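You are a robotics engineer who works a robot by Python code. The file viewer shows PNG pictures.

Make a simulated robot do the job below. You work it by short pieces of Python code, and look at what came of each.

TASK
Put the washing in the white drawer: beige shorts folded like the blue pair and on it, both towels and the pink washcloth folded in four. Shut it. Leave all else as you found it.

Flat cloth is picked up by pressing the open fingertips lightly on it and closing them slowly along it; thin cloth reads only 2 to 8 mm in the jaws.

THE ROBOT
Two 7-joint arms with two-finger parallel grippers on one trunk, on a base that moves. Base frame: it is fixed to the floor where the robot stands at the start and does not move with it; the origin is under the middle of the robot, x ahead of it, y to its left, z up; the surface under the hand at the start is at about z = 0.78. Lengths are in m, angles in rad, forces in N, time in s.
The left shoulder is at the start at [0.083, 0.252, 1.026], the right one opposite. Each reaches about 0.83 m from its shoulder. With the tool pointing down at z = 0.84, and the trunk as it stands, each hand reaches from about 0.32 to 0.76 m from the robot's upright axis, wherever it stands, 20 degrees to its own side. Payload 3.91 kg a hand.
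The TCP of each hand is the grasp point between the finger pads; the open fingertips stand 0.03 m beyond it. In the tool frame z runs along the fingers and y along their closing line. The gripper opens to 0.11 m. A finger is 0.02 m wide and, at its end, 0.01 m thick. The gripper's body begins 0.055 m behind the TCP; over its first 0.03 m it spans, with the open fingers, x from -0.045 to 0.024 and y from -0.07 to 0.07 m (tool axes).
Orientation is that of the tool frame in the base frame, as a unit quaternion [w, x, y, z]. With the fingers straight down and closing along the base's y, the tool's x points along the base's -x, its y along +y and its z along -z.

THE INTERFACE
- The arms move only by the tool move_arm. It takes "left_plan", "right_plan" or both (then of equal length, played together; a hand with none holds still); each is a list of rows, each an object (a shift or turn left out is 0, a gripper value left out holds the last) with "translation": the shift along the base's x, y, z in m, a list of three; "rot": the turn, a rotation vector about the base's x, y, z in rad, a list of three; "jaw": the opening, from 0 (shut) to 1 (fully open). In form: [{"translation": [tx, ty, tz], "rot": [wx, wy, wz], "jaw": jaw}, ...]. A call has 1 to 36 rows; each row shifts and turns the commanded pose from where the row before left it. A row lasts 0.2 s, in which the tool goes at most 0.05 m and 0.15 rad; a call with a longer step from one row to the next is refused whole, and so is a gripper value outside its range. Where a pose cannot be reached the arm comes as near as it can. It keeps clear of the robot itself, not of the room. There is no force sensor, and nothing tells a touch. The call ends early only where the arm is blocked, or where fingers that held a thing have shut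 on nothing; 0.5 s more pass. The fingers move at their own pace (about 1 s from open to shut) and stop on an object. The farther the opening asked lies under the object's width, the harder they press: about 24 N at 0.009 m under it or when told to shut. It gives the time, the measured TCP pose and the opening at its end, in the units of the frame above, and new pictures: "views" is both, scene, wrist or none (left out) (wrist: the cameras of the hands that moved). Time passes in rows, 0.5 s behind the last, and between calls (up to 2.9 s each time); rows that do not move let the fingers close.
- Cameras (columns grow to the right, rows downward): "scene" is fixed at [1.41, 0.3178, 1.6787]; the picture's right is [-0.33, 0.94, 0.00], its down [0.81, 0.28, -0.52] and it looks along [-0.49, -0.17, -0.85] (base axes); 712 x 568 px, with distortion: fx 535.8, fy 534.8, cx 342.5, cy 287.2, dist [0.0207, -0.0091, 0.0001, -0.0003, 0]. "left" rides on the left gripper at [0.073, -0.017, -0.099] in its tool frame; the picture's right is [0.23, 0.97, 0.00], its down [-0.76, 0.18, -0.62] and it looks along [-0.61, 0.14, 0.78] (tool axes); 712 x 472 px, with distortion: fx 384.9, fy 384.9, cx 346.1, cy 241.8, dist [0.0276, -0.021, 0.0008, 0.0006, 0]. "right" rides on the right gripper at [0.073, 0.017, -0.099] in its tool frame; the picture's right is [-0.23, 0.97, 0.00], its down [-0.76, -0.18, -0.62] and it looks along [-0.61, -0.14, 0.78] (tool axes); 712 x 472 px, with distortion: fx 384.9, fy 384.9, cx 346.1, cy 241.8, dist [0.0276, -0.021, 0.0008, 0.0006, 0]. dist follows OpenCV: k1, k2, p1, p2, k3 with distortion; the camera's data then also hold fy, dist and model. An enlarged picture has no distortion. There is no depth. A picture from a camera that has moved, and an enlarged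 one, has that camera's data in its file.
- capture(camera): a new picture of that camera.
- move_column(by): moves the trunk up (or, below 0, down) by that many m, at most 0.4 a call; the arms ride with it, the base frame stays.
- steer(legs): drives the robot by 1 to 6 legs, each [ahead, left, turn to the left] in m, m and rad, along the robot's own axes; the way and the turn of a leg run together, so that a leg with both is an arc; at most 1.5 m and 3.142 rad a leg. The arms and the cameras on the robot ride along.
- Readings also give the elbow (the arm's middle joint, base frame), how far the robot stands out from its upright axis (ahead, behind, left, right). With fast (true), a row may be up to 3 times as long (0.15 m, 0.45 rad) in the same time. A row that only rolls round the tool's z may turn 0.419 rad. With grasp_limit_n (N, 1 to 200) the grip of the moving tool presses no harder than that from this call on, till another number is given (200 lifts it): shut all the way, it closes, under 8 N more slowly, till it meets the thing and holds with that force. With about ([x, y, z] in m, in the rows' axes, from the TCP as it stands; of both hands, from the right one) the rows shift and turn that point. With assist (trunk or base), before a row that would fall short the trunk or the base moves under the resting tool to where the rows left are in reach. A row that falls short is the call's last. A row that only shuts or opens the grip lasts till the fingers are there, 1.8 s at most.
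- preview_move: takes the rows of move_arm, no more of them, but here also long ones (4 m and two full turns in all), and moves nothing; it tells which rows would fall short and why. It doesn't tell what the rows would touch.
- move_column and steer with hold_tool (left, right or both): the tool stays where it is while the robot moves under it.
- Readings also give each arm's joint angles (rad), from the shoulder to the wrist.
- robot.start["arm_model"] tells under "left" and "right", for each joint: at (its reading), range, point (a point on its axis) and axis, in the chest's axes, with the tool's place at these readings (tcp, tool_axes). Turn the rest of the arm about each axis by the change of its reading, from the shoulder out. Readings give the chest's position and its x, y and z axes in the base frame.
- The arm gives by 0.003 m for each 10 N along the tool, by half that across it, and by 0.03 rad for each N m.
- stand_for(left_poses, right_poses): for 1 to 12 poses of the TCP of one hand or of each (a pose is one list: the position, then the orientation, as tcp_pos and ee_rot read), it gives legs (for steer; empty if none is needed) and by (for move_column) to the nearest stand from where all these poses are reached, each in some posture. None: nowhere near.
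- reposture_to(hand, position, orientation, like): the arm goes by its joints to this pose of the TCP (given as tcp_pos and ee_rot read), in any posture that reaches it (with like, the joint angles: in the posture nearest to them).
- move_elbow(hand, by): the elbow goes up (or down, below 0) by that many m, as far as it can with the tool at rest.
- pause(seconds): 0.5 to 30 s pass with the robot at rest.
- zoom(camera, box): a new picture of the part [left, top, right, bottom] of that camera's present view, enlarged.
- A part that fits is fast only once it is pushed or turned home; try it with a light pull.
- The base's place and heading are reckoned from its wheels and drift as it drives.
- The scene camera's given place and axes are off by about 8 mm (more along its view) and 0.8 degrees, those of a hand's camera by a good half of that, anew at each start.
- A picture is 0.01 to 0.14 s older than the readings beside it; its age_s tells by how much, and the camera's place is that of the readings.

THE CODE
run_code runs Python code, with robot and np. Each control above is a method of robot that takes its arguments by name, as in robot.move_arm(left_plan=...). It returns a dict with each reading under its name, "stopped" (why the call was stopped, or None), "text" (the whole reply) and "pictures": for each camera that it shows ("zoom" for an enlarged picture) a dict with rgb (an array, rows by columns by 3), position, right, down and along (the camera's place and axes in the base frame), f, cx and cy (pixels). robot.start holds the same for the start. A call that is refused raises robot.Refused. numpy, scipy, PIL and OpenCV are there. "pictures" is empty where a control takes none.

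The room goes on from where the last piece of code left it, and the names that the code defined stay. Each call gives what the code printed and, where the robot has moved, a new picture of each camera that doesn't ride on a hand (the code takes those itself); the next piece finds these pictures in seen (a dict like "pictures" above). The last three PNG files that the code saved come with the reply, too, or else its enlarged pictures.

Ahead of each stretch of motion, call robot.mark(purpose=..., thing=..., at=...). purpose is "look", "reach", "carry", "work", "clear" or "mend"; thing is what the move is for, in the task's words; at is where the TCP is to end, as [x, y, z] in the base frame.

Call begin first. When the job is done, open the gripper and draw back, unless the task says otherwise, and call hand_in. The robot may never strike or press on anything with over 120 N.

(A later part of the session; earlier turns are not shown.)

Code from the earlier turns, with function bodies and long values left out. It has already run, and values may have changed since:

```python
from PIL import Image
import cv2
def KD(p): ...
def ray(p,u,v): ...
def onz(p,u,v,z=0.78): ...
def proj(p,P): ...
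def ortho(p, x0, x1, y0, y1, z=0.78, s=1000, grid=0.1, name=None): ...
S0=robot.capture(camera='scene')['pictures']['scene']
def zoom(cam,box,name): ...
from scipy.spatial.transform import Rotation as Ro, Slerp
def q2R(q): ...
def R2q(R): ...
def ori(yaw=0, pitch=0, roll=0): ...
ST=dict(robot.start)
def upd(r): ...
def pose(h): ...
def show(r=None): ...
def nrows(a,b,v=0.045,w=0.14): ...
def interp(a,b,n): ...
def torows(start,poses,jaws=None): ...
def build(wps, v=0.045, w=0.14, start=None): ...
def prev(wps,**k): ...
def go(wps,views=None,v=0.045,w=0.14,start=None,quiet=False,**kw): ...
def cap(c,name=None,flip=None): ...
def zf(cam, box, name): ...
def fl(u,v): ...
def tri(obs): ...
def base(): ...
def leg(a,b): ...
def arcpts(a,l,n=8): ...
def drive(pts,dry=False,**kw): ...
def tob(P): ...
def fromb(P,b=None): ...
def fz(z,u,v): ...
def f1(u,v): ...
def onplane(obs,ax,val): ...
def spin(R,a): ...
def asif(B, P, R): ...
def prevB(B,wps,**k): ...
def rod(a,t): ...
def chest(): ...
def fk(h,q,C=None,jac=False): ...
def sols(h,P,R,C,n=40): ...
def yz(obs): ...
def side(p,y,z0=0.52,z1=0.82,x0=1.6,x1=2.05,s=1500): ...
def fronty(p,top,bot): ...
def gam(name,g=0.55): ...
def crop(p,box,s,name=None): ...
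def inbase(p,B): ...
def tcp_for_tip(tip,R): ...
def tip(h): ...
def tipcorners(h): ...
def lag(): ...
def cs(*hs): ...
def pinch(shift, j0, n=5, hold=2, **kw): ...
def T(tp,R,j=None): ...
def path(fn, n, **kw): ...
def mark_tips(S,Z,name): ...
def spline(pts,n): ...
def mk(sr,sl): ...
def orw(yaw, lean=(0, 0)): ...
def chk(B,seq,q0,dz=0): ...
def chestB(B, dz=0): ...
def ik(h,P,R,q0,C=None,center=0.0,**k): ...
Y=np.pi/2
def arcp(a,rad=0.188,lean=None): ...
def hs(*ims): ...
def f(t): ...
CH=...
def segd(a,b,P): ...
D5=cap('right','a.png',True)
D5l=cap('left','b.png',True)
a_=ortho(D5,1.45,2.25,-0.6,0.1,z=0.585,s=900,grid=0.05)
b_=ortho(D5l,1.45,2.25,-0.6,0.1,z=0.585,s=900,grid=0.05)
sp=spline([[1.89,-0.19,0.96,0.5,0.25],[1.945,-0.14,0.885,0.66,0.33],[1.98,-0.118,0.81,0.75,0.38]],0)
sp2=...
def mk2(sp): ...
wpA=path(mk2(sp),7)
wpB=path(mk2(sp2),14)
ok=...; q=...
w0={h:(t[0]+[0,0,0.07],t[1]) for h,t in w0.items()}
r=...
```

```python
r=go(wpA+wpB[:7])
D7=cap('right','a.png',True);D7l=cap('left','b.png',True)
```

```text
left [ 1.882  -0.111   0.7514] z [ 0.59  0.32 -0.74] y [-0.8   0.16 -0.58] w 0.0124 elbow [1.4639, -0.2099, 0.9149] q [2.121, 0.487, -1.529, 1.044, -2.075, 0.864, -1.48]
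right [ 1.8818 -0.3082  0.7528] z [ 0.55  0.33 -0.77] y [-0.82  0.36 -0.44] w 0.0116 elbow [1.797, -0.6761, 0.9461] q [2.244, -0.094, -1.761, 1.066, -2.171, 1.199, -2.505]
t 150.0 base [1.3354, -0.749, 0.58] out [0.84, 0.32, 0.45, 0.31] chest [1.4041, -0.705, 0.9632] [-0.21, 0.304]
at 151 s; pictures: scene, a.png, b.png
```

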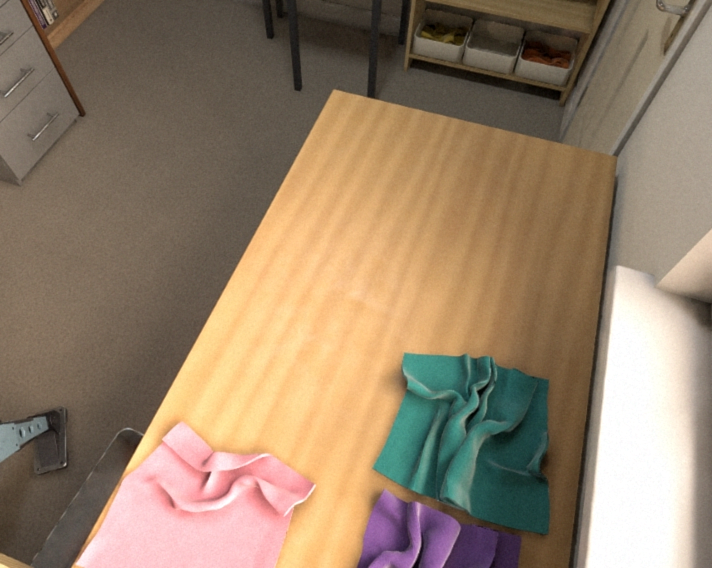

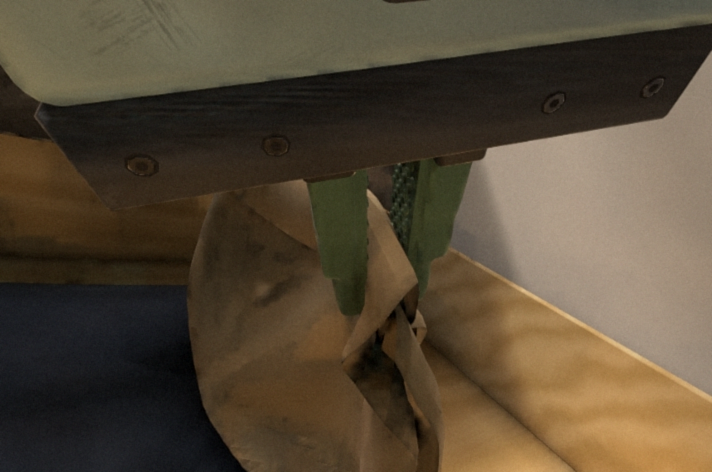

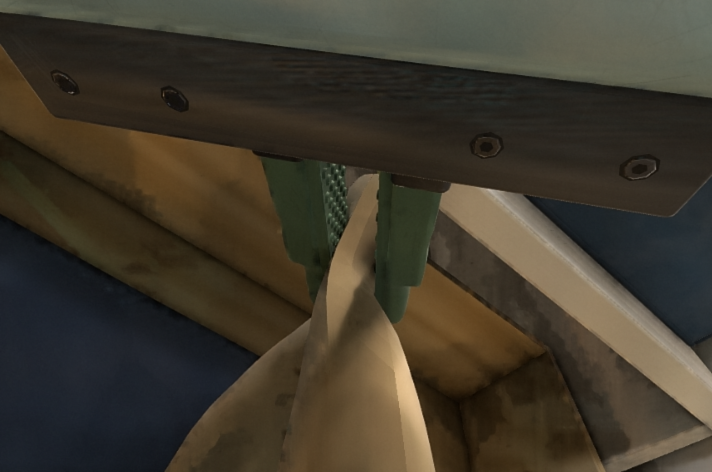

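```python
r=go(wpB[7:],start=cs());print(lag())
D8=cap('right','a.png',True);D8l=cap('left','b.png',True);gam('a.png',0.7);gam('b.png',0.7)
```

```text
left [ 1.7777 -0.1002  0.635 ] z [ 0.52  0.32 -0.79] y [-0.85  0.14 -0.5 ] w 0.0124 elbow [1.3849, -0.179, 0.8751] q [1.957, 0.728, -1.62, 1.323, -2.227, 0.789, -1.309]
right [ 1.7774 -0.2981  0.6354] z [ 0.47  0.33 -0.81] y [-0.87  0.34 -0.36] w 0.0116 elbow [1.755, -0.6481, 0.8829] q [2.047, -0.241, -1.859, 1.047, -2.267, 1.162, -2.295]
t 155.3 base [1.3354, -0.7491, 0.58] out [0.76, 0.32, 0.52, 0.32] chest [1.4038, -0.7056, 0.9641] [-0.21, 0.304]
{'right': [0.5, 0.8, 0.8], 'left': [0.1, -0.4, 1.2]}
at 156 s; pictures: scene, a.png, b.png
```

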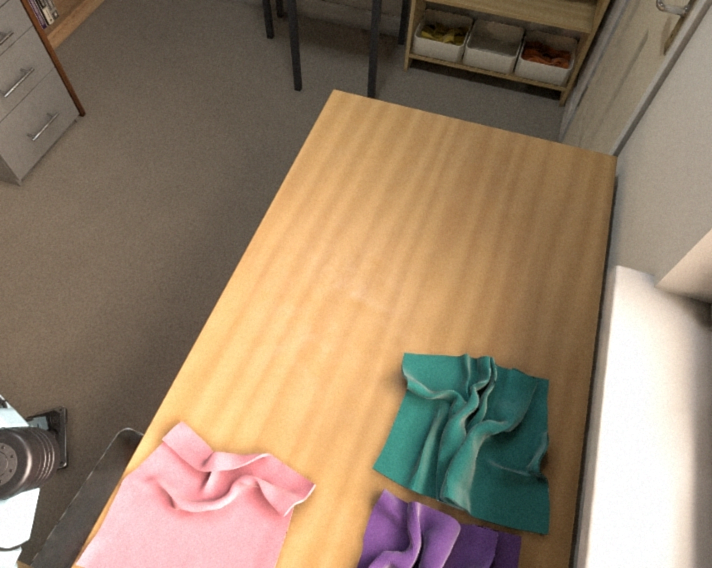

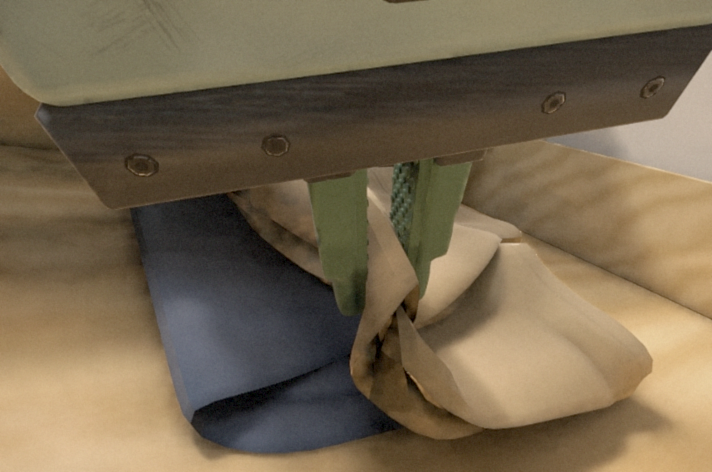

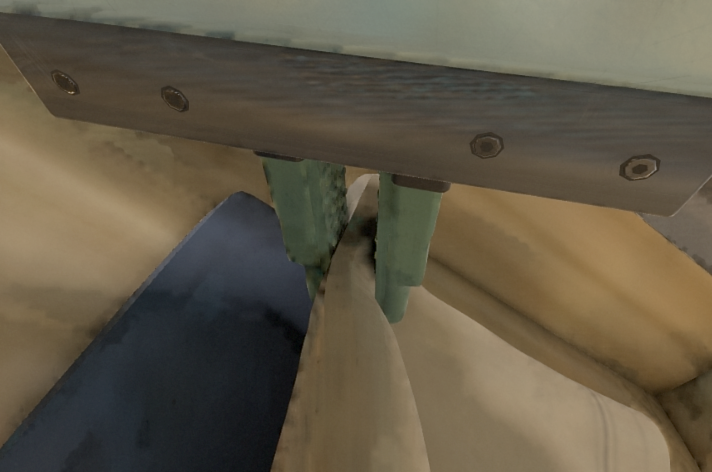

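```python
a_=ortho(D8,1.65,2.1,-0.45,0.05,z=0.595,s=1300,grid=0.05);b_=ortho(D8l,1.65,2.1,-0.45,0.05,z=0.595,s=1300,grid=0.05)
Image.fromarray((255*(hs(a_,b_)/255.)**0.6).astype(np.uint8)).save('o.png')
zf('right',[420,200,680,460],'z1.png');gam('z1.png',0.7)
zf('left',[470,300,712,472],'z2.png');gam('z2.png',0.7)
print(tri([(D8l,*fl(243,192)),(D5l,*fl(143,303))]),tri([(D8,*fl(193,418)),(D5,*fl(122,460))]))
```

```text
(array([ 1.73461903, -0.04505192,  0.58670472]), [0.0002, 0.0002]) (array([ 1.73147298, -0.31046261,  0.58608498]), [0.0031, 0.0031])
at 156 s; pictures: o.png, z1.png, z2.png
```

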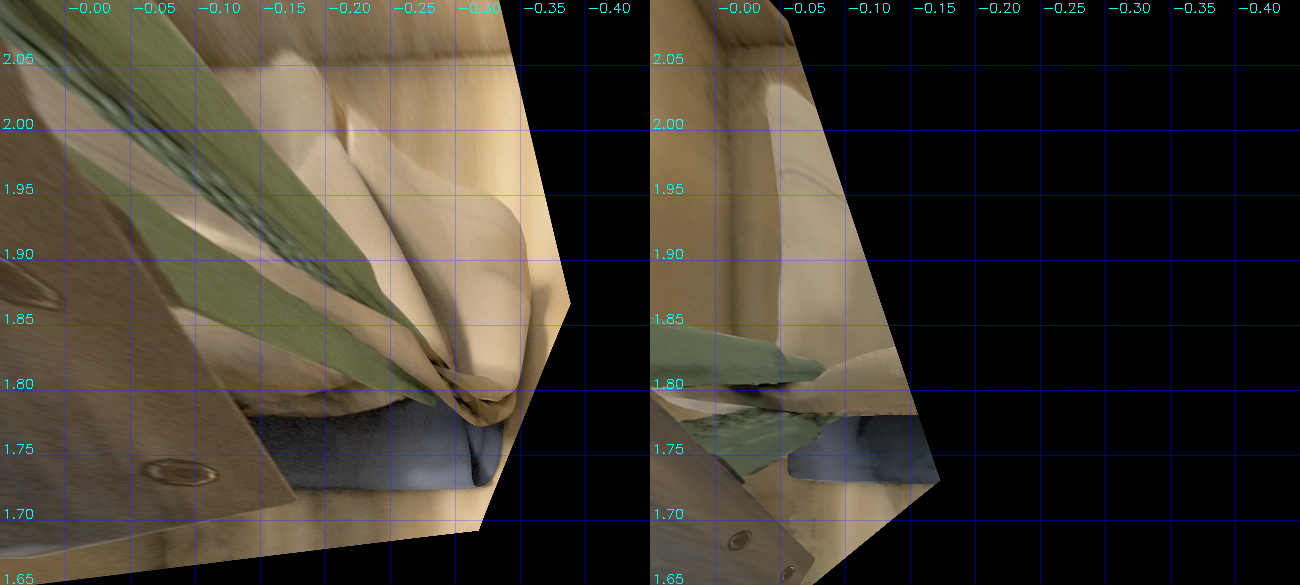

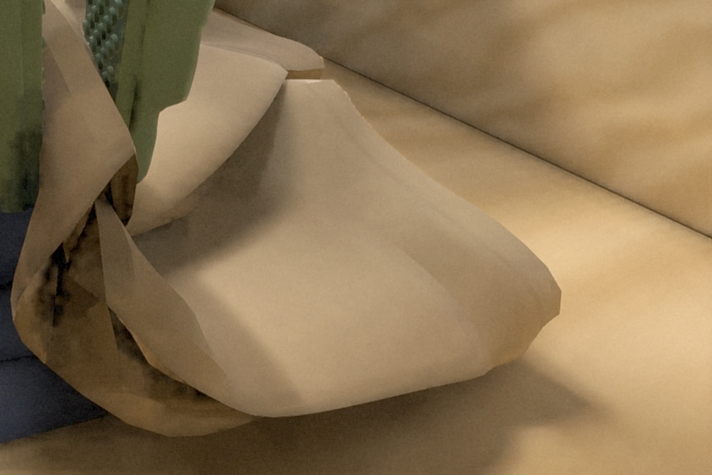

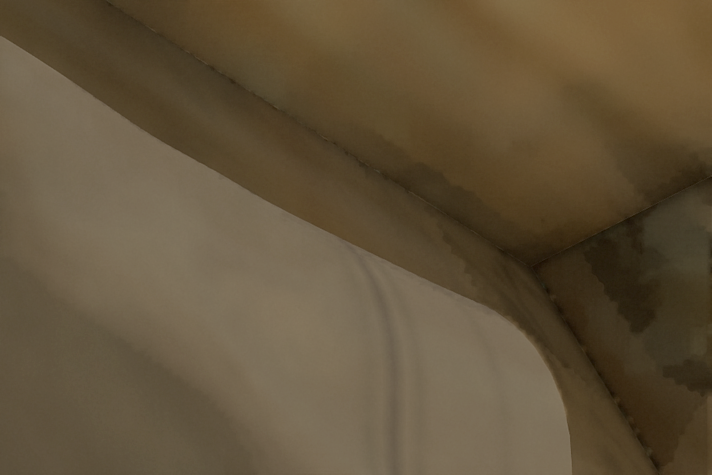

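```python
def pair(x,y,z,lx,ly,j=None,dy=-0.199,yl=-0.05,yr=-0.28): return dict(left=T([x,y,z],orw(Y+yl,(lx,ly)),j),right=T([x-0.002,y+dy,z],orw(Y+yr,(lx-0.05,ly)),j))
wp=[dict(pair(1.787,-0.09,0.617,0.55,0.35,0.4),n=2),dict(pair(1.745,-0.095,0.63,0.5,0.35),v=0.015),dict(pair(1.71,-0.12,0.68,0.4,0.3),v=0.03),
    dict(left=T([1.66,-0.2,0.88],orw(Y-0.5,(0.1,0.1)),0.6),right=T([1.72,-0.42,0.90],orw(Y-0.7,(0.05,0.05)),0.6))]
r=prev(wp,start=cs())
if 'every row is in reach' in r['text']:
    robot.mark(purpose='clear',thing='beige shorts',at=wp[-1]['right'][0].tolist())
    go(wp,start=cs())
    D9=cap('right','a.png',True);D9l=cap('left','b.png',True)
```

```text
14 rows: every row is in reach
left [ 1.6575 -0.2011  0.9087] z [ 0.1   0.1  -0.99] y [-0.88  0.48 -0.04] w 0.0664 elbow [1.346, -0.1653, 1.0128] q [2.487, 0.853, -1.477, 1.689, -1.499, 1.758, -1.812]
right [ 1.7199 -0.4219  0.9297] z [ 0.05  0.05 -1.  ] y [-0.77  0.64 -0.  ] w 0.0656 elbow [1.812, -0.713, 1.041] q [2.492, 0.023, -1.374, 1.403, -1.417, 1.78, -2.012]
t 159.7 base [1.3354, -0.749, 0.58] out [0.61, 0.32, 0.55, 0.31] chest [1.4039, -0.7054, 0.9645] [-0.21, 0.304]
at 160 s; pictures: scene, a.png, b.png
```

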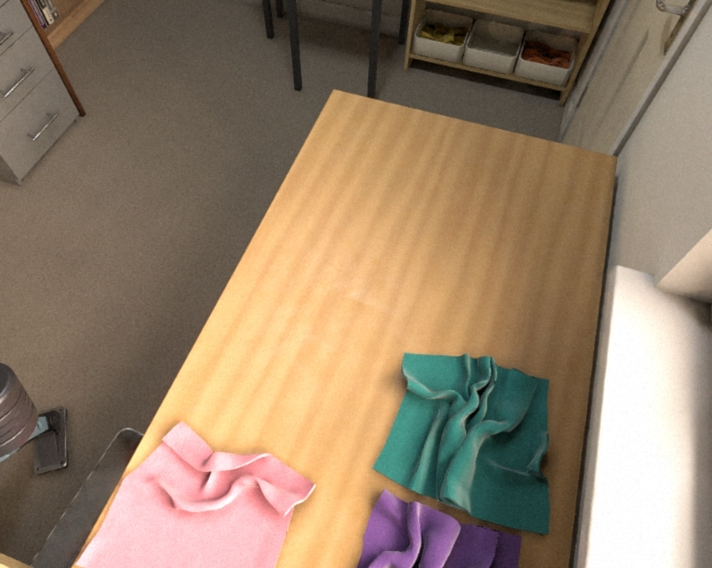

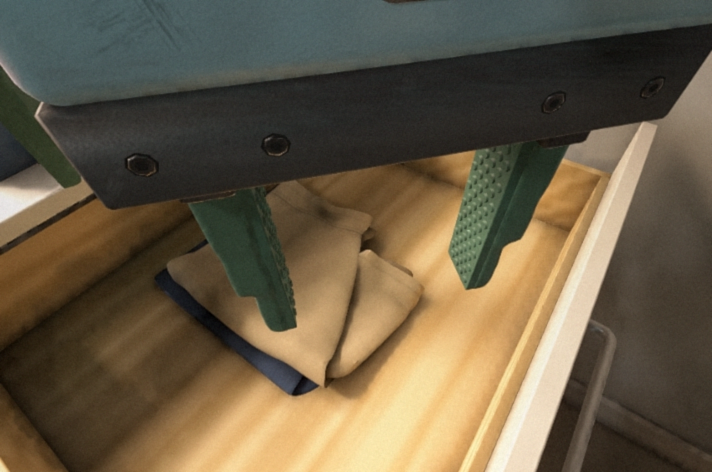

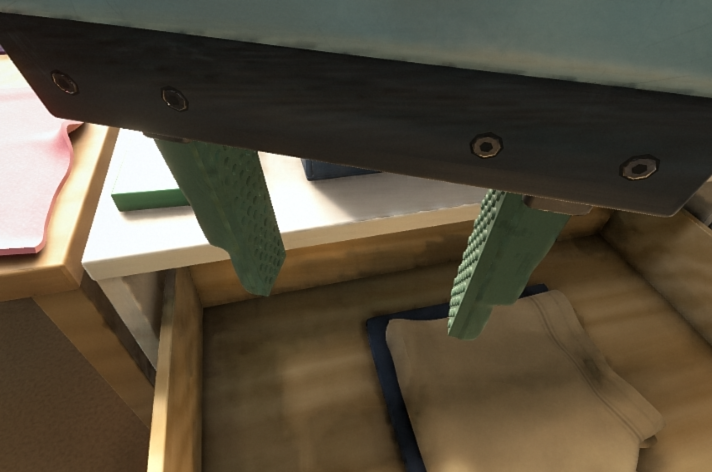

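```python
a_=ortho(D9,1.5,2.2,-0.55,0.08,z=0.60,s=1000,grid=0.05);b_=ortho(D9l,1.5,2.2,-0.55,0.08,z=0.60,s=1000,grid=0.05)
Image.fromarray((255*(hs(a_,b_)/255.)**0.7).astype(np.uint8)).save('o.png')
zf('right',[140,170,450,410],'z1.png');gam('z1.png',0.8)
print('floor corner',tri([(D9l,*fl(203,307)),(D5l,*fl(7,249))]),tri([(D9,*fl(402,163)),(D9l,*fl(598,233))]))
print('wall top', [onz(D9l,*fl(*uv),z).round(3) for uv in [(176,272),(150,470),(166,470)] for z in (0.72,0.74)])
print('front', onz(D9,*fl(471,471),0.735),onz(D9,*fl(490,471),0.765),onz(D9,*fl(525,471),0.765))
```

```text
floor corner (array([1.53184535, 0.04638712, 0.55105052]), [0.0028, 0.0028]) (array([ 0.68021104, -0.95638203,  1.82490374]), [0.0802, 0.0802])
wall top [array([ 1.545, -0.034,  0.72 ]), array([ 1.551, -0.052,  0.74 ]), array([ 1.539, -0.19 ,  0.72 ]), array([ 1.545, -0.196,  0.74 ]), array([ 1.548, -0.192,  0.72 ]), array([ 1.554, -0.199,  0.74 ])]
front [ 1.73648499 -0.49198477  0.735     ] [ 1.73444055 -0.49863353  0.765     ] [ 1.74635554 -0.51462166  0.765     ]
at 160 s; pictures: o.png, z1.png
```

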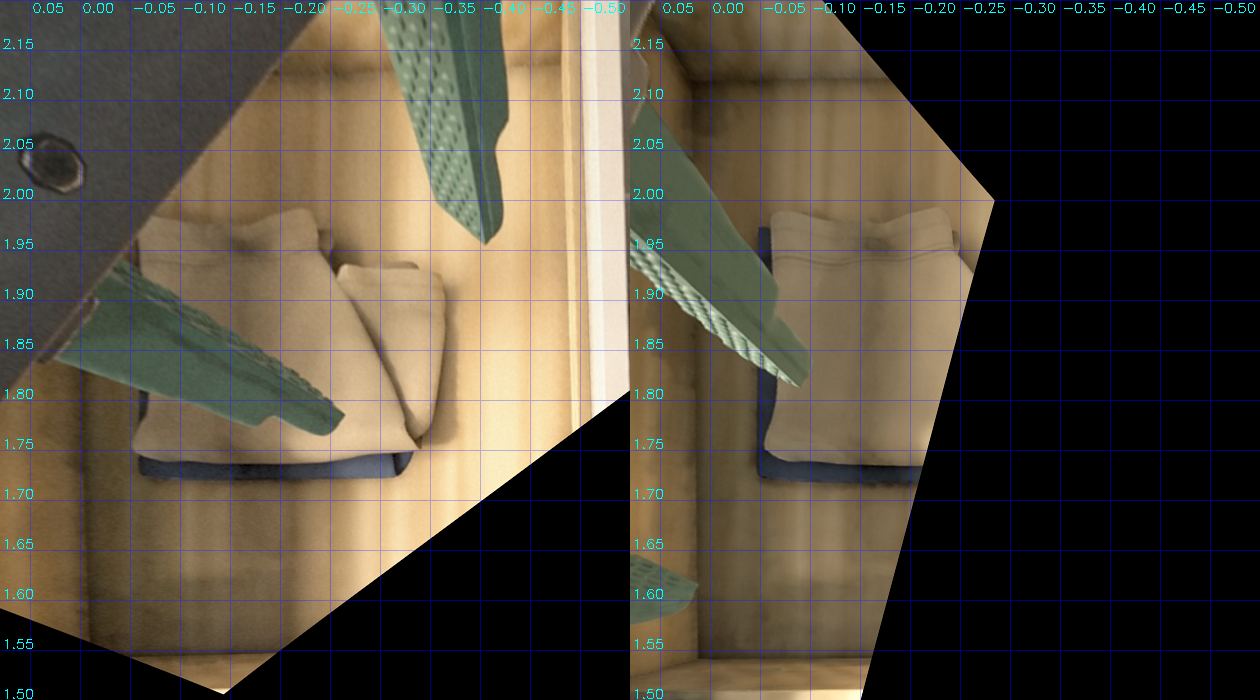

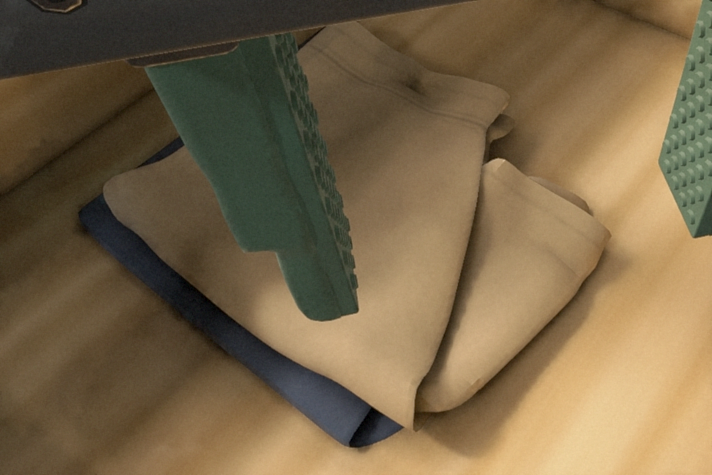

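```python
P_=[[0.97,-0.72,0.95],[0.85,-0.47,1.2],[0.86,-0.28,1.25]]
drive(P_,dry=True)
robot.mark(purpose='reach',thing='green towel',at=[0.99,0.27,0.95])
r=upd(robot.move_column(by=0.09))
r=drive(P_)
G1=cap('right','a.png',True);G1l=cap('left','b.png',True)
```

```text
[[1.34, -0.75, 0.58], [1.28, -0.73, 0.64], [1.22, -0.72, 0.7], [1.15, -0.72, 0.76], [1.09, -0.71, 0.83], [1.03, -0.72, 0.89], [0.97, -0.72, 0.95]]
[[0.97, -0.72, 0.95], [0.95, -0.68, 0.99], [0.94, -0.63, 1.03], [0.92, -0.59, 1.08], [0.9, -0.55, 1.12], [0.87, -0.51, 1.16], [0.85, -0.47, 1.2]]
[[0.85, -0.47, 1.2], [0.85, -0.44, 1.21], [0.85, -0.41, 1.22], [0.86, -0.38, 1.23], [0.86, -0.34, 1.23], [0.86, -0.31, 1.24], [0.86, -0.28, 1.25]]
left [0.779  0.3469 0.9985] z [ 0.02  0.15 -0.99] y [-0.99 -0.16 -0.04] w 0.0664 elbow [0.532, 0.1842, 1.0539] q [2.162, 0.771, -1.127, 1.613, -1.682, 1.937, -1.857]
right [0.9639 0.2123 1.0191] z [ 0.01  0.07 -1.  ] y [-1.    0.04 -0.  ] w 0.0656 elbow [1.2021, 0.0291, 1.114] q [2.361, -0.007, -1.309, 1.323, -1.496, 1.841, -2.063]
t 168.0 base [0.8658, -0.2811, 1.246] out [0.61, 0.32, 0.54, 0.31] chest [0.8843, -0.2237, 1.0503] [-0.301, 0.214]
at 168 s; pictures: scene, a.png, b.png
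```

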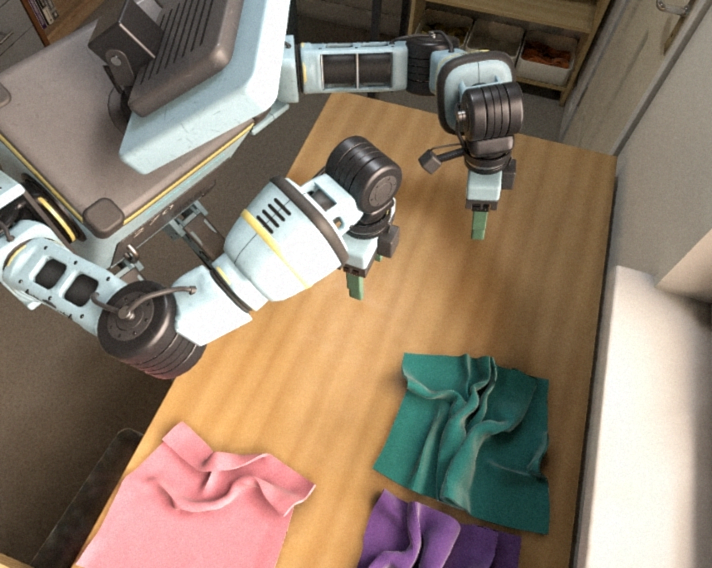

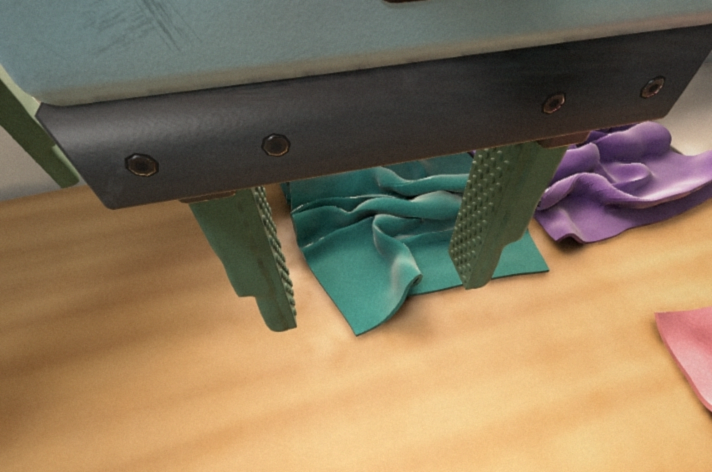

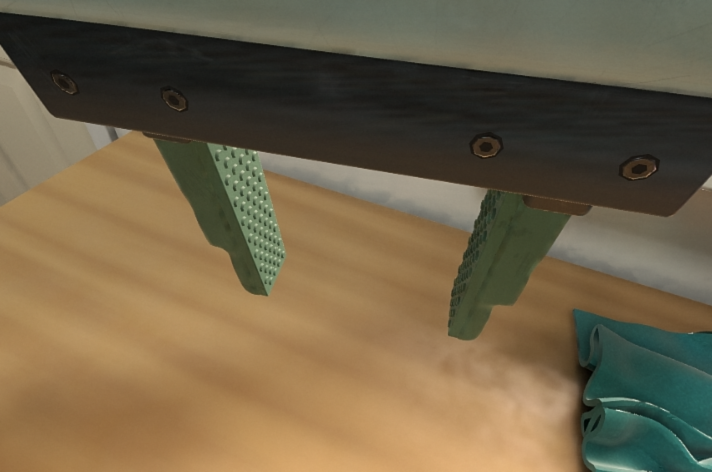

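```python
ZG=zf('right',[280,140,580,350],'z1.png')
Z=zoom('scene',[350,330,580,550],'z2.png')
a_=ortho(G1,0.9,1.35,0.2,0.6,z=0.785,s=1600,grid=0.05);b_=ortho(Z,0.9,1.35,0.2,0.6,z=0.785,s=1600,grid=0.05)
Image.fromarray(hs(a_,b_)).save('o.png')
print(onz(G1,*fl(357,335),0.785),onz(G1,*fl(549,270),0.785))
print(tri([(G1,*fl(357,335)),(S0,404,353)]),tri([(G1,*fl(549,270)),(S0,373,468)]),tri([(G1,*fl(421,277)),(S0,403,376)]))
```

```text
[0.9773555  0.29672323 0.785     ] [1.18813998 0.31300096 0.785     ]
(array([0.98243619, 0.29353634, 0.77924681]), [0.0072, 0.0072]) (array([1.19617284, 0.30604499, 0.78028668]), [0.0105, 0.0105]) (array([1.04658129, 0.30615675, 0.82858199]), [0.0081, 0.0081])
at 168 s; pictures: z1.png, z2.png, o.png
```

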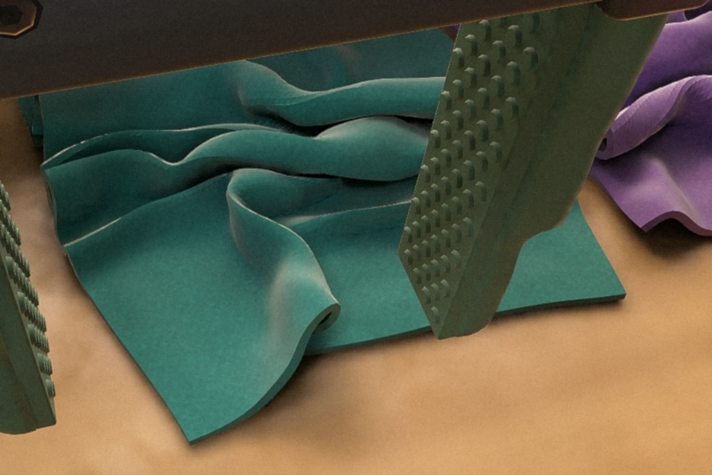

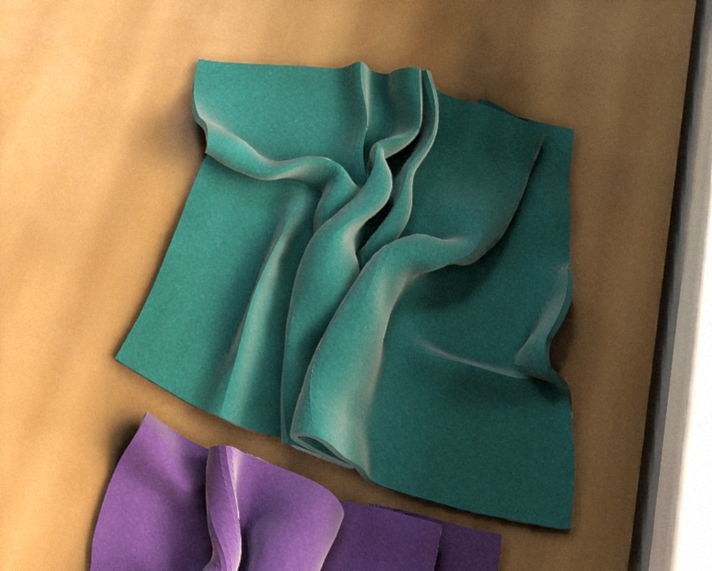

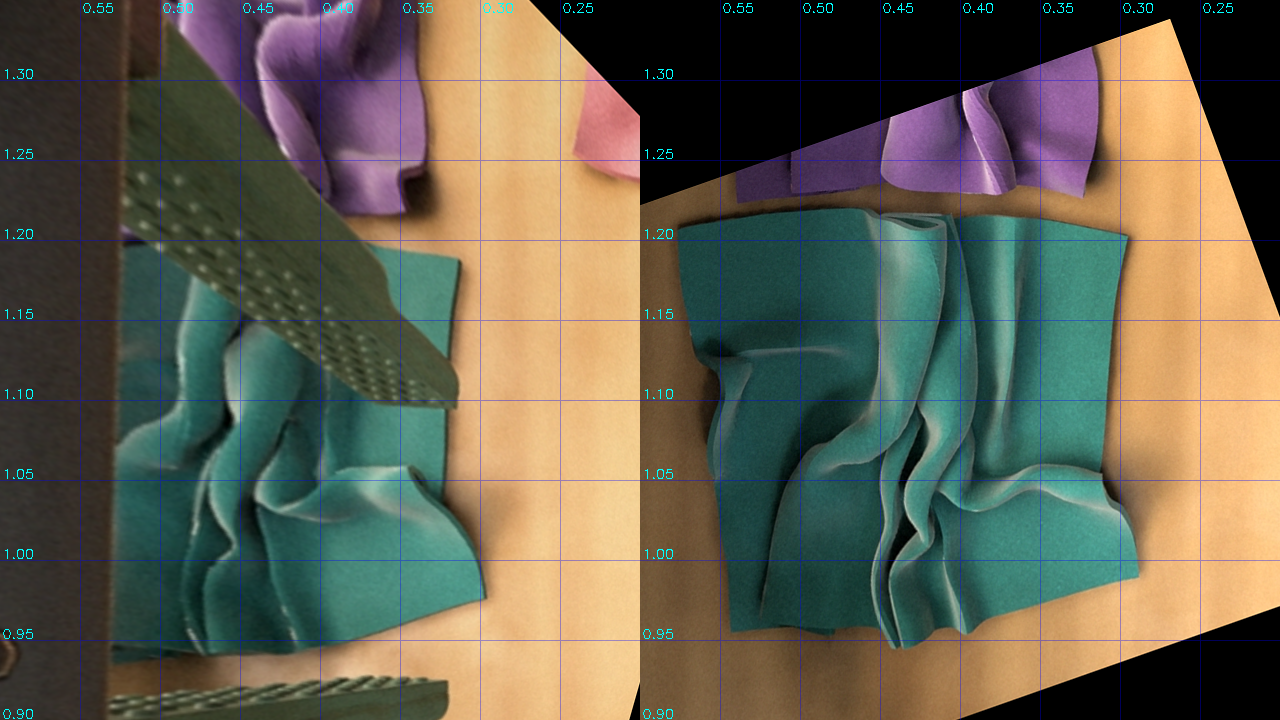

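```python
TZ={'left':0.7815,'right':0.783}
class EP:
    # pinch at an edge: E on the edge, ang = direction into the cloth, g = depth of the inner finger
    def __init__(s,h,E,ang,g=0.036,t=0.003,pitch=0.1,out=0.007,yaw0=None,tz=None,press=0.002,wend=0.009):
        s.h=h;s.E=np.array(E,float);s.d=np.array([np.cos(ang),np.sin(ang),0]);s.g=g;s.t=t;s.pitch=pitch;s.w0=g+out;s.tz=TZ[h] if tz is None else tz;s.press=press;s.wend=wend
        yaw0=base()[2] if yaw0 is None else yaw0
        c=[ang+np.pi/2+k*np.pi for k in range(-4,4)];s.yaw=min(c,key=lambda a:abs(a-yaw0))
    def at(s,w,dz=0,j=None):
        th=min(np.arcsin(min(1,s.t/(max(w,0.018)+0.004))),0.45)
        ax=np.cross(s.d,[0,0,1.])   # turning about this leans the fingers along d
        R=Ro.from_rotvec(ax*th)*ori(s.yaw,s.pitch)
        Pi=np.array([*s.E,s.tz+s.t+0.01*abs(np.sin(s.pitch))+0.0005-s.press+dz])+s.g*s.d
        return T(Pi-w/2*(np.cos(th)*s.d+[0,0,np.sin(th)]),R,j)
    def hover(s,dz=0.05): return s.at(s.w0,dz,s.w0/0.11)
    def down(s): return s.at(s.w0)
    def closing(s,n=5):
        ws=np.linspace(s.w0,max(0.014,s.wend+0.004),n)[1:]
        return [s.at(w,0,w/0.11) for w in ws]+[s.at(s.wend,0,0.0),(None,None,0.0)]
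def descend(eps):
    return go([dict({e.h:e.at(e.w0,0.012) for e in eps},v=0.022),dict({e.h:e.down() for e in eps},v=0.0061)],start=cs(*[e.h for e in eps]),quiet=True)
def shut(eps,n=5):
    cl=[e.closing(n) for e in eps]
    r=go([{e.h:c[i] for e,c in zip(eps,cl)} for i in range(len(cl[0]))],start=cs(*[e.h for e in eps]),quiet=True)
    print({e.h:ST[e.h+'_width'] for e in eps},lag());return r
dg=np.pi/180
eL=EP('left',(0.9715,0.316),16*dg);eR=EP('right',(1.191,0.333),172*dg)
print(eL.at(0.043)[1].as_matrix()[:,2],eR.at(0.043)[1].as_matrix()[:,2])
wp=[dict(left=eL.hover(0.06),right=eR.hover(0.06))]
r=prev(wp+[dict(left=eL.down(),right=eR.down())])
if 'every row is in reach' in r['text']:
    robot.mark(purpose='reach',thing='green towel',at=eR.down()[0].tolist())
    go(wp)
    G2=cap('right','a.png',True);G2l=cap('left','b.png',True)
```

```text
[ 0.03353278  0.11347202 -0.99297515] [-0.04899869  0.10770085 -0.99297515]
9 rows: every row is in reach
left [0.9837 0.3163 0.8732] z [ 0.03  0.12 -0.99] y [-0.96 -0.27 -0.07] w 0.0436 elbow [0.6851, 0.204, 1.022] q [2.079, 0.311, -1.388, 1.37, -1.784, 1.653, -1.506]
right [1.1766 0.3313 0.8749] z [-0.05  0.11 -0.99] y [-0.99  0.14  0.07] w 0.0426 elbow [1.2702, 0.014, 1.042] q [2.15, 0.202, -1.47, 0.904, -1.63, 1.527, -2.627]
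t 170.6 base [0.8658, -0.2806, 1.246] out [0.72, 0.32, 0.4, 0.36] chest [0.8842, -0.224, 1.0522] [-0.301, 0.214]
at 171 s; pictures: scene, a.png, b.png
```

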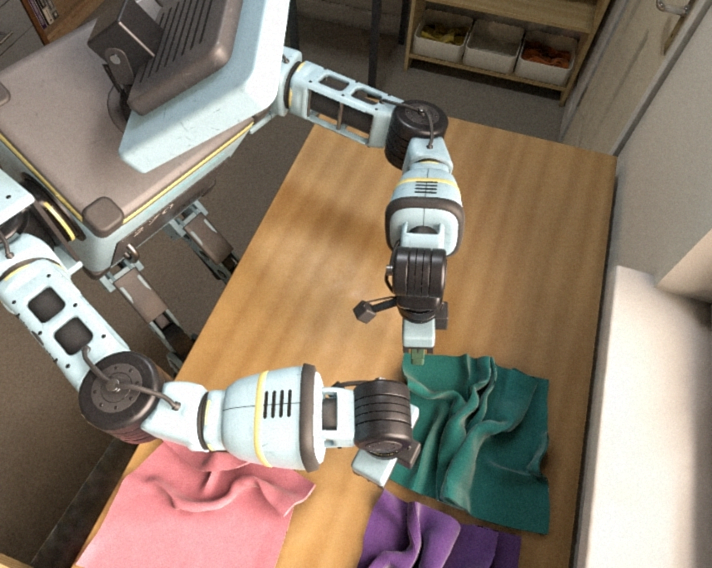

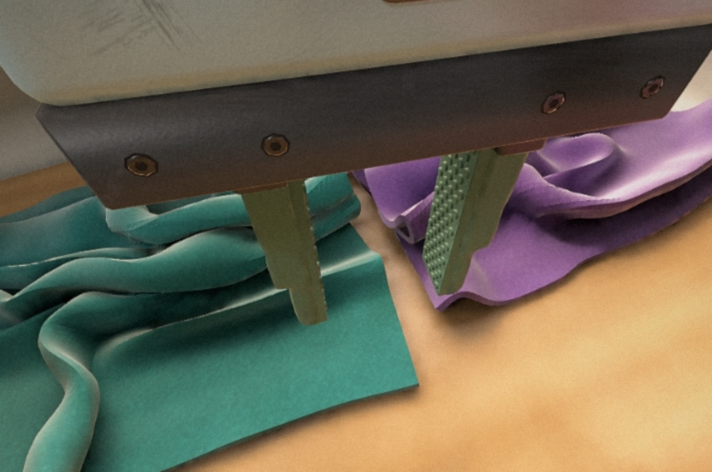

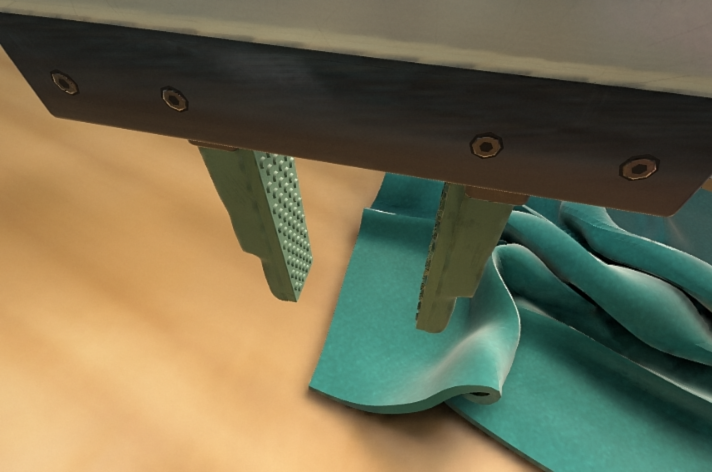

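```python
def corner(h,p,uvC,uvSide,z=0.786,inset=0.018,inside=None,**k):
    # corner pixel and a pixel along the edge that the outer finger stands beside
    C=onz(p,*fl(*uvC),z)[:2];S_=onz(p,*fl(*uvSide),z)[:2];u=(S_-C)/np.linalg.norm(S_-C)
    n=np.array([u[1],-u[0]])
    if n@np.array(inside,float)<0: n=-n
    print(h,'corner',C.round(4),'edge dir',round(np.arctan2(u[1],u[0])/dg))
    return EP(h,C+inset*u,np.arctan2(n[1],n[0]),**k)
eR=corner('right',G2,(418,384),(390,290),inside=(-1,0));eL=corner('left',G2l,(309,386),(345,265),z=0.787,inside=(1,0))
robot.mark(purpose='reach',thing='green towel',at=eR.down()[0].tolist())
descend([eL,eR]);print(lag())
a1=cap('right');a2=cap('left')
lg=lag()
if all(0.7<lg[h][2]<5 for h in lg):
    robot.mark(purpose='work',thing='green towel',at=eR.at(0.009)[0].tolist())
    shut([eL,eR])
b1=cap('right');b2=cap('left')
def quad(ps,name,box=(180,150,560,430)):
    ims=[np.ascontiguousarray(p['rgb'][::-1,::-1][box[1]:box[3],box[0]:box[2]]) for p in ps]
    ims=[cv2.resize(i,None,fx=1.5,fy=1.5,interpolation=cv2.INTER_CUBIC) for i in ims]
    rows=[np.hstack(ims[i:i+2]) for i in range(0,len(ims),2)];Image.fromarray(np.vstack(rows)).save(name)
quad([a2,a1,b2,b1],'a.png')
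```

```text
right corner [1.1881 0.3121] edge dir 80
left corner [0.975  0.2949] edge dir 108
{'right': [-1.2, -0.6, 2.0], 'left': [-1.0, -0.4, 2.1]}
{'left': 0.0046, 'right': 0.0062} {'right': [-0.9, -1.2, 1.8], 'left': [-0.5, -1.1, 1.7]}
at 174 s; pictures: scene, a.png
```

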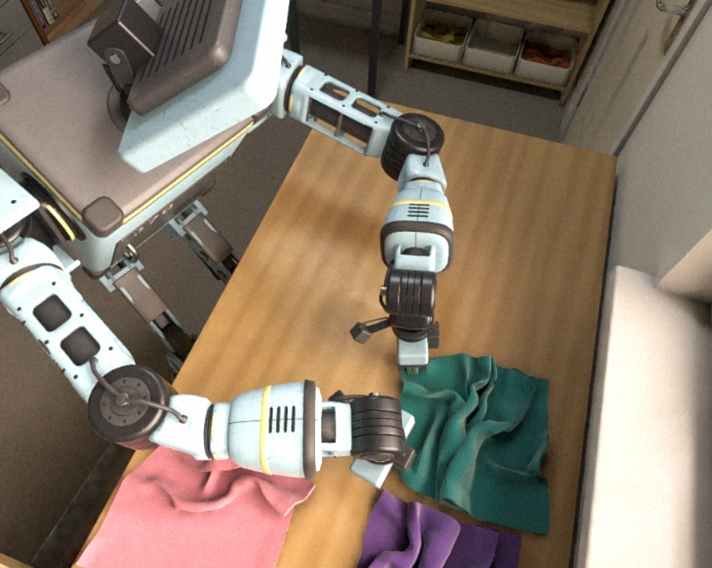

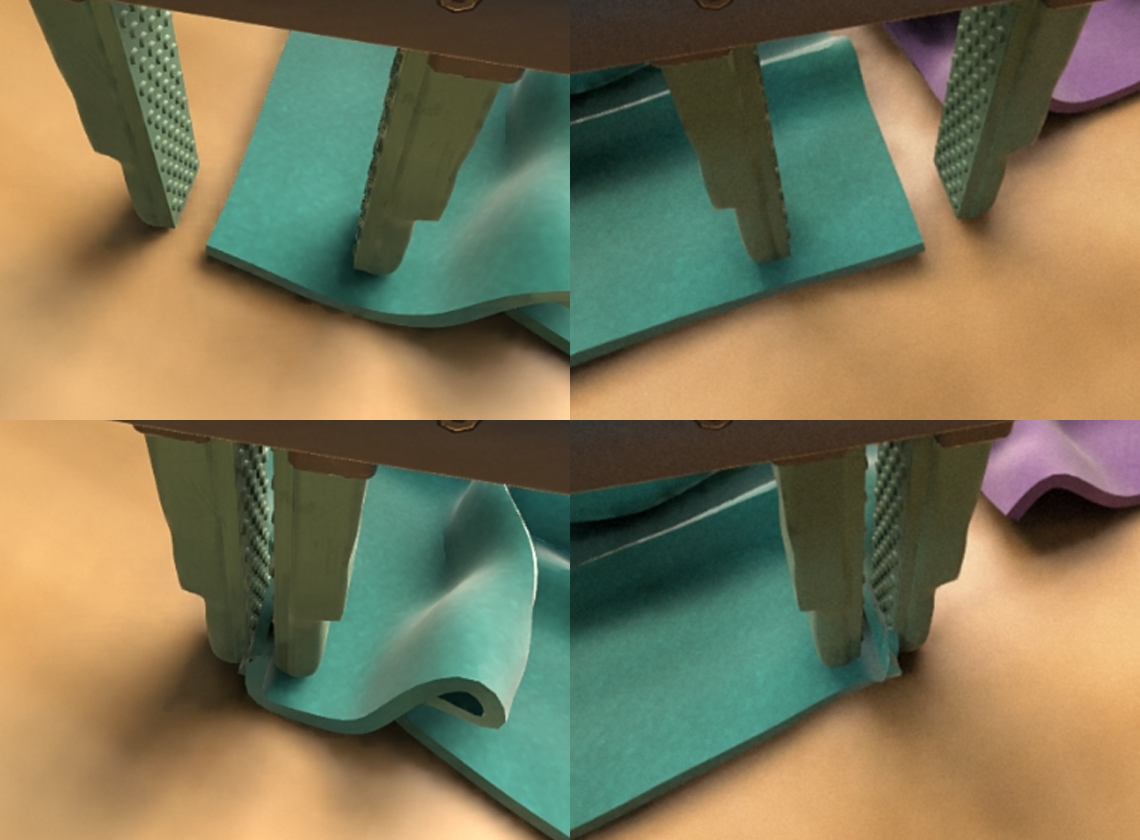

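```python
def two(c,sep,ang,pitch,roll=0.25,j=None,dyaw=0.0):
    # both tips about the centre c; ang = the way the pair faces
    u=np.array([np.sin(ang),-np.cos(ang),0]);c=np.array(c,float)
    return dict(left=T(c-u*sep/2,ori(ang+dyaw,pitch,-roll),j),right=T(c+u*sep/2,ori(ang-dyaw,pitch,roll),j))
print(tip('left'),tip('right'))
wp=[dict(two([1.075,0.33,0.83],0.165,np.pi/2+0.05,0.15,0.2,dyaw=0.12),v=0.018),dict(two([1.05,0.32,0.93],0.20,np.pi/2,0.25,0.25,dyaw=0.05),v=0.03),dict(two([1.02,0.30,1.05],0.215,np.pi/2-0.1,0.45,0.25),v=0.035)]
r=prev(wp,start=cs())
if 'every row is in reach' in r['text']:
    robot.mark(purpose='work',thing='green towel',at=wp[-1]['right'][0].tolist())
    go(wp,start=cs())
    cap('right','a.png',True);cap('left','b.png',True)
```

```text
[0.99917671 0.32076412 0.78516441] [1.15925742 0.33412504 0.78674467]
11 rows: every row is in reach
left [0.9043 0.2982 1.0773] z [ 0.28  0.4  -0.87] y [-0.95  0.2  -0.22] w 0.0044 elbow [0.5771, 0.1919, 1.1031] q [2.335, 0.623, -1.18, 1.773, -1.712, 1.691, -1.854]
right [1.1318 0.2759 1.0776] z [-0.2   0.45 -0.87] y [-0.98 -0.01  0.22] w 0.0062 elbow [1.3349, -0.035, 1.1131] q [2.356, 0.436, -1.246, 1.435, -1.583, 1.506, -2.391]
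t 176.5 base [0.8658, -0.2806, 1.246] out [0.64, 0.32, 0.5, 0.44] chest [0.8845, -0.2237, 1.0522] [-0.301, 0.214]
at 177 s; pictures: scene, a.png, b.png
```

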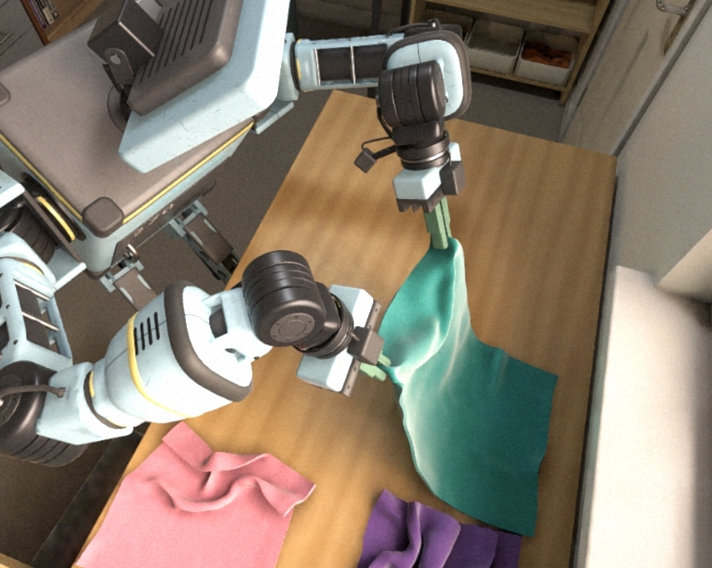

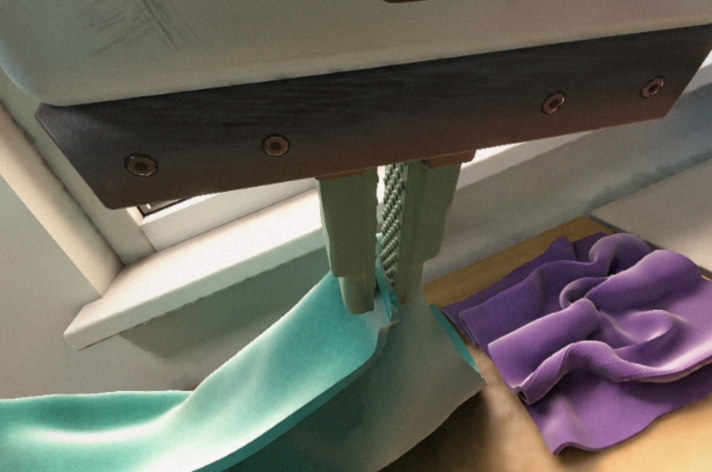

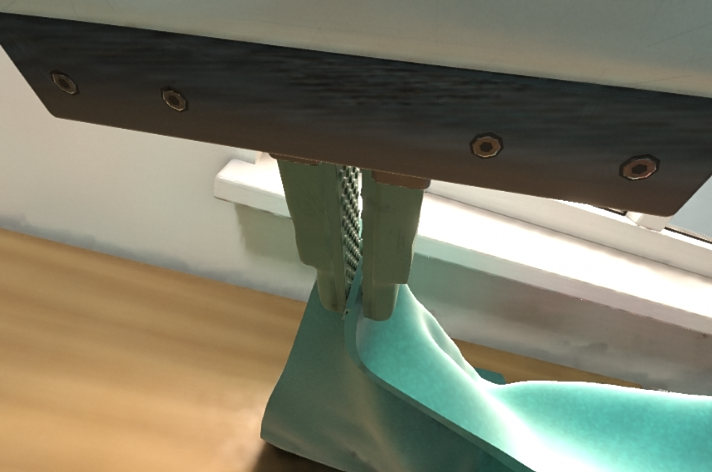

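```python
print(onz(seen['scene'],557,375,0.785),onz(seen['scene'],535,535,0.785))
wp=[dict(two([0.99,0.31,1.16],0.232,np.pi/2-0.2,0.6,0.3),v=0.03),dict(two([0.97,0.31,1.28],0.24,np.pi/2-0.28,0.75,0.3),v=0.03)]
r=prev(wp,start=cs())
if 'every row is in reach' in r['text']:
    robot.mark(purpose='work',thing='green towel',at=wp[-1]['right'][0].tolist())
    go(wp,start=cs())
    cap('right','a.png',True);cap('left','b.png',True)
```

```text
[0.94155131 0.5556722  0.785     ] [1.21460719 0.55856904 0.785     ]
8 rows: every row is in reach
left [0.8401 0.3261 1.3026] z [ 0.47  0.54 -0.7 ] y [-0.86  0.46 -0.22] w 0.0044 elbow [0.57, 0.1571, 1.1949] q [2.67, 0.602, -1.031, 1.347, -1.655, 1.733, -2.417]
right [1.0863 0.2554 1.3021] z [-0.11  0.71 -0.7 ] y [-0.97  0.07  0.21] w 0.0062 elbow [1.2629, -0.0526, 1.234] q [2.754, 0.243, -1.182, 1.15, -1.63, 1.581, -2.307]
t 179.2 base [0.8657, -0.2807, 1.246] out [0.61, 0.32, 0.5, 0.38] chest [0.8841, -0.2239, 1.0505] [-0.301, 0.214]
at 180 s; pictures: scene, a.png, b.png
```

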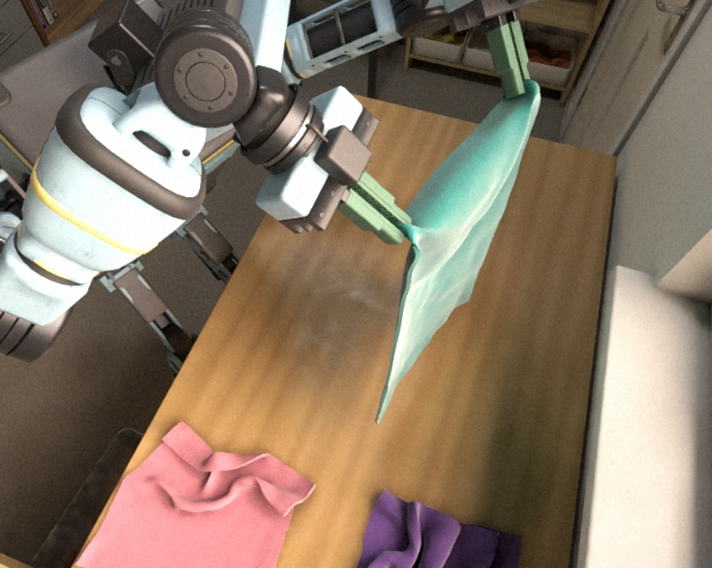

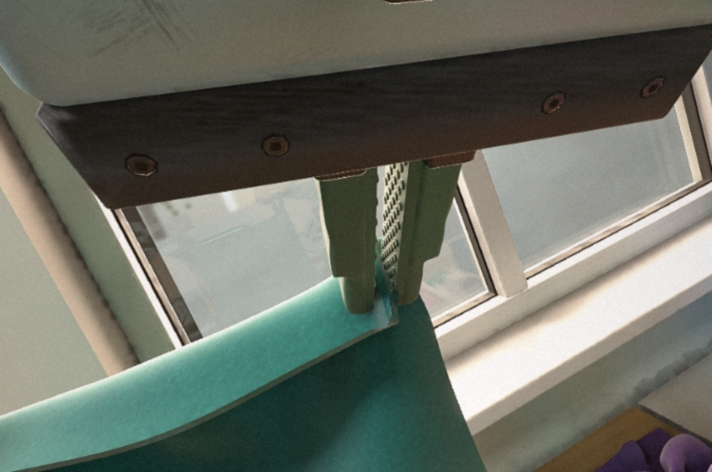

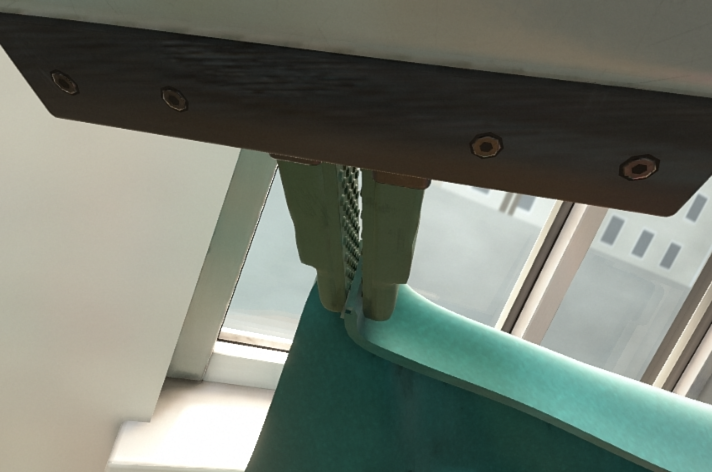

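```python
S=seen['scene'];off=np.array([-0.012,0.012,0])
for z in (0.79,0.81,0.83,0.85,0.87):
    a_=onz(S,378,422,z)+off;b_=onz(S,469,301,z)+off;print(z,a_.round(3),b_.round(3),np.linalg.norm(a_-b_).round(3),((a_+b_)/2).round(3))
print(tip('right'),tip('left'),(tip('right')+tip('left'))/2)
Z=zoom('scene',[330,60,600,440],'z1.png');mark_tips(S,Z,'z1.png')
```

```text
0.79 [1.118 0.294 0.79 ] [0.835 0.388 0.79 ] 0.297 [0.976 0.341 0.79 ]
0.81 [1.124 0.295 0.81 ] [0.848 0.387 0.81 ] 0.291 [0.986 0.341 0.81 ]
0.83 [1.13  0.296 0.83 ] [0.861 0.386 0.83 ] 0.284 [0.995 0.341 0.83 ]
0.85 [1.137 0.297 0.85 ] [0.873 0.384 0.85 ] 0.277 [1.005 0.341 0.85 ]
0.87 [1.143 0.298 0.87 ] [0.886 0.383 0.87 ] 0.271 [1.014 0.34  0.87 ]
[1.08313338 0.27656738 1.28107824] [0.85406293 0.34244876 1.28167741] [0.96859816 0.30950807 1.28137782]
at 183 s; pictures: z1.png
```

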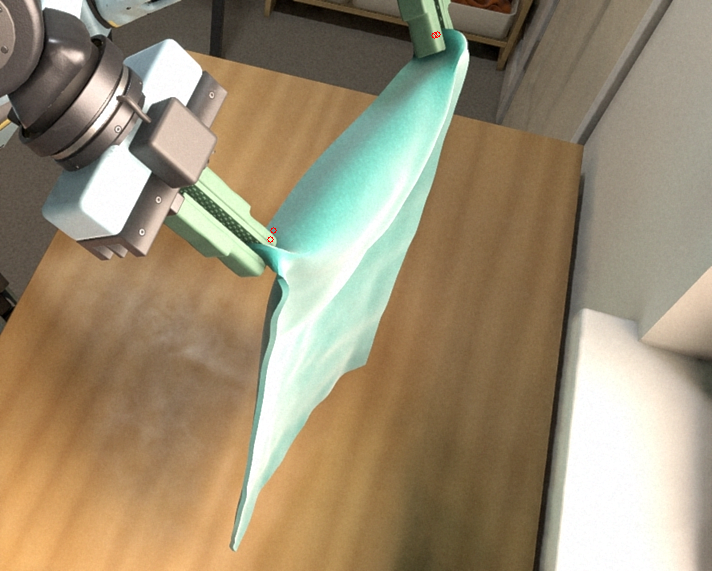

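```python
phi=1.40;O=np.array([0.935,0.13]);fw=np.array([np.cos(phi),np.sin(phi)])
def st(s,z,pitch,sep=0.248,roll=0.3,j=None,lat=0.0): return two([*(O+s*fw+lat*np.array([-fw[1],fw[0]])),z],sep,phi,pitch,roll,j)
wp=[dict(st(0.14,1.305,0.8),v=0.03),dict(st(0.02,1.305,0.75),v=0.025),dict(st(0.0,1.305,0.75),n=3),dict(st(0.045,1.272,0.72),v=0.02),dict(st(0.095,1.235,0.7),v=0.025),dict(st(0.30,1.03,0.55),v=0.03)]
r=prev(wp,start=cs())
if 'every row is in reach' in r['text']:
    robot.mark(purpose='work',thing='green towel',at=wp[-1]['right'][0].tolist())
    go(wp,start=cs())
    cap('right','a.png',True);cap('left','b.png',True)
```

```text
27 rows: left hand would fall short: row 13, 14, 15, 16, 17, 18, 19, 20, 21, 22, 23, 24, 25, 26, 27 (row 13: the arm would meet the robot's body; short by 0.014 m and 0.0 rad; another posture of the arm reaches the last pose; with assist the robot looks for a place from which the rows are in reach)
at 183 s; pictures: scene
```

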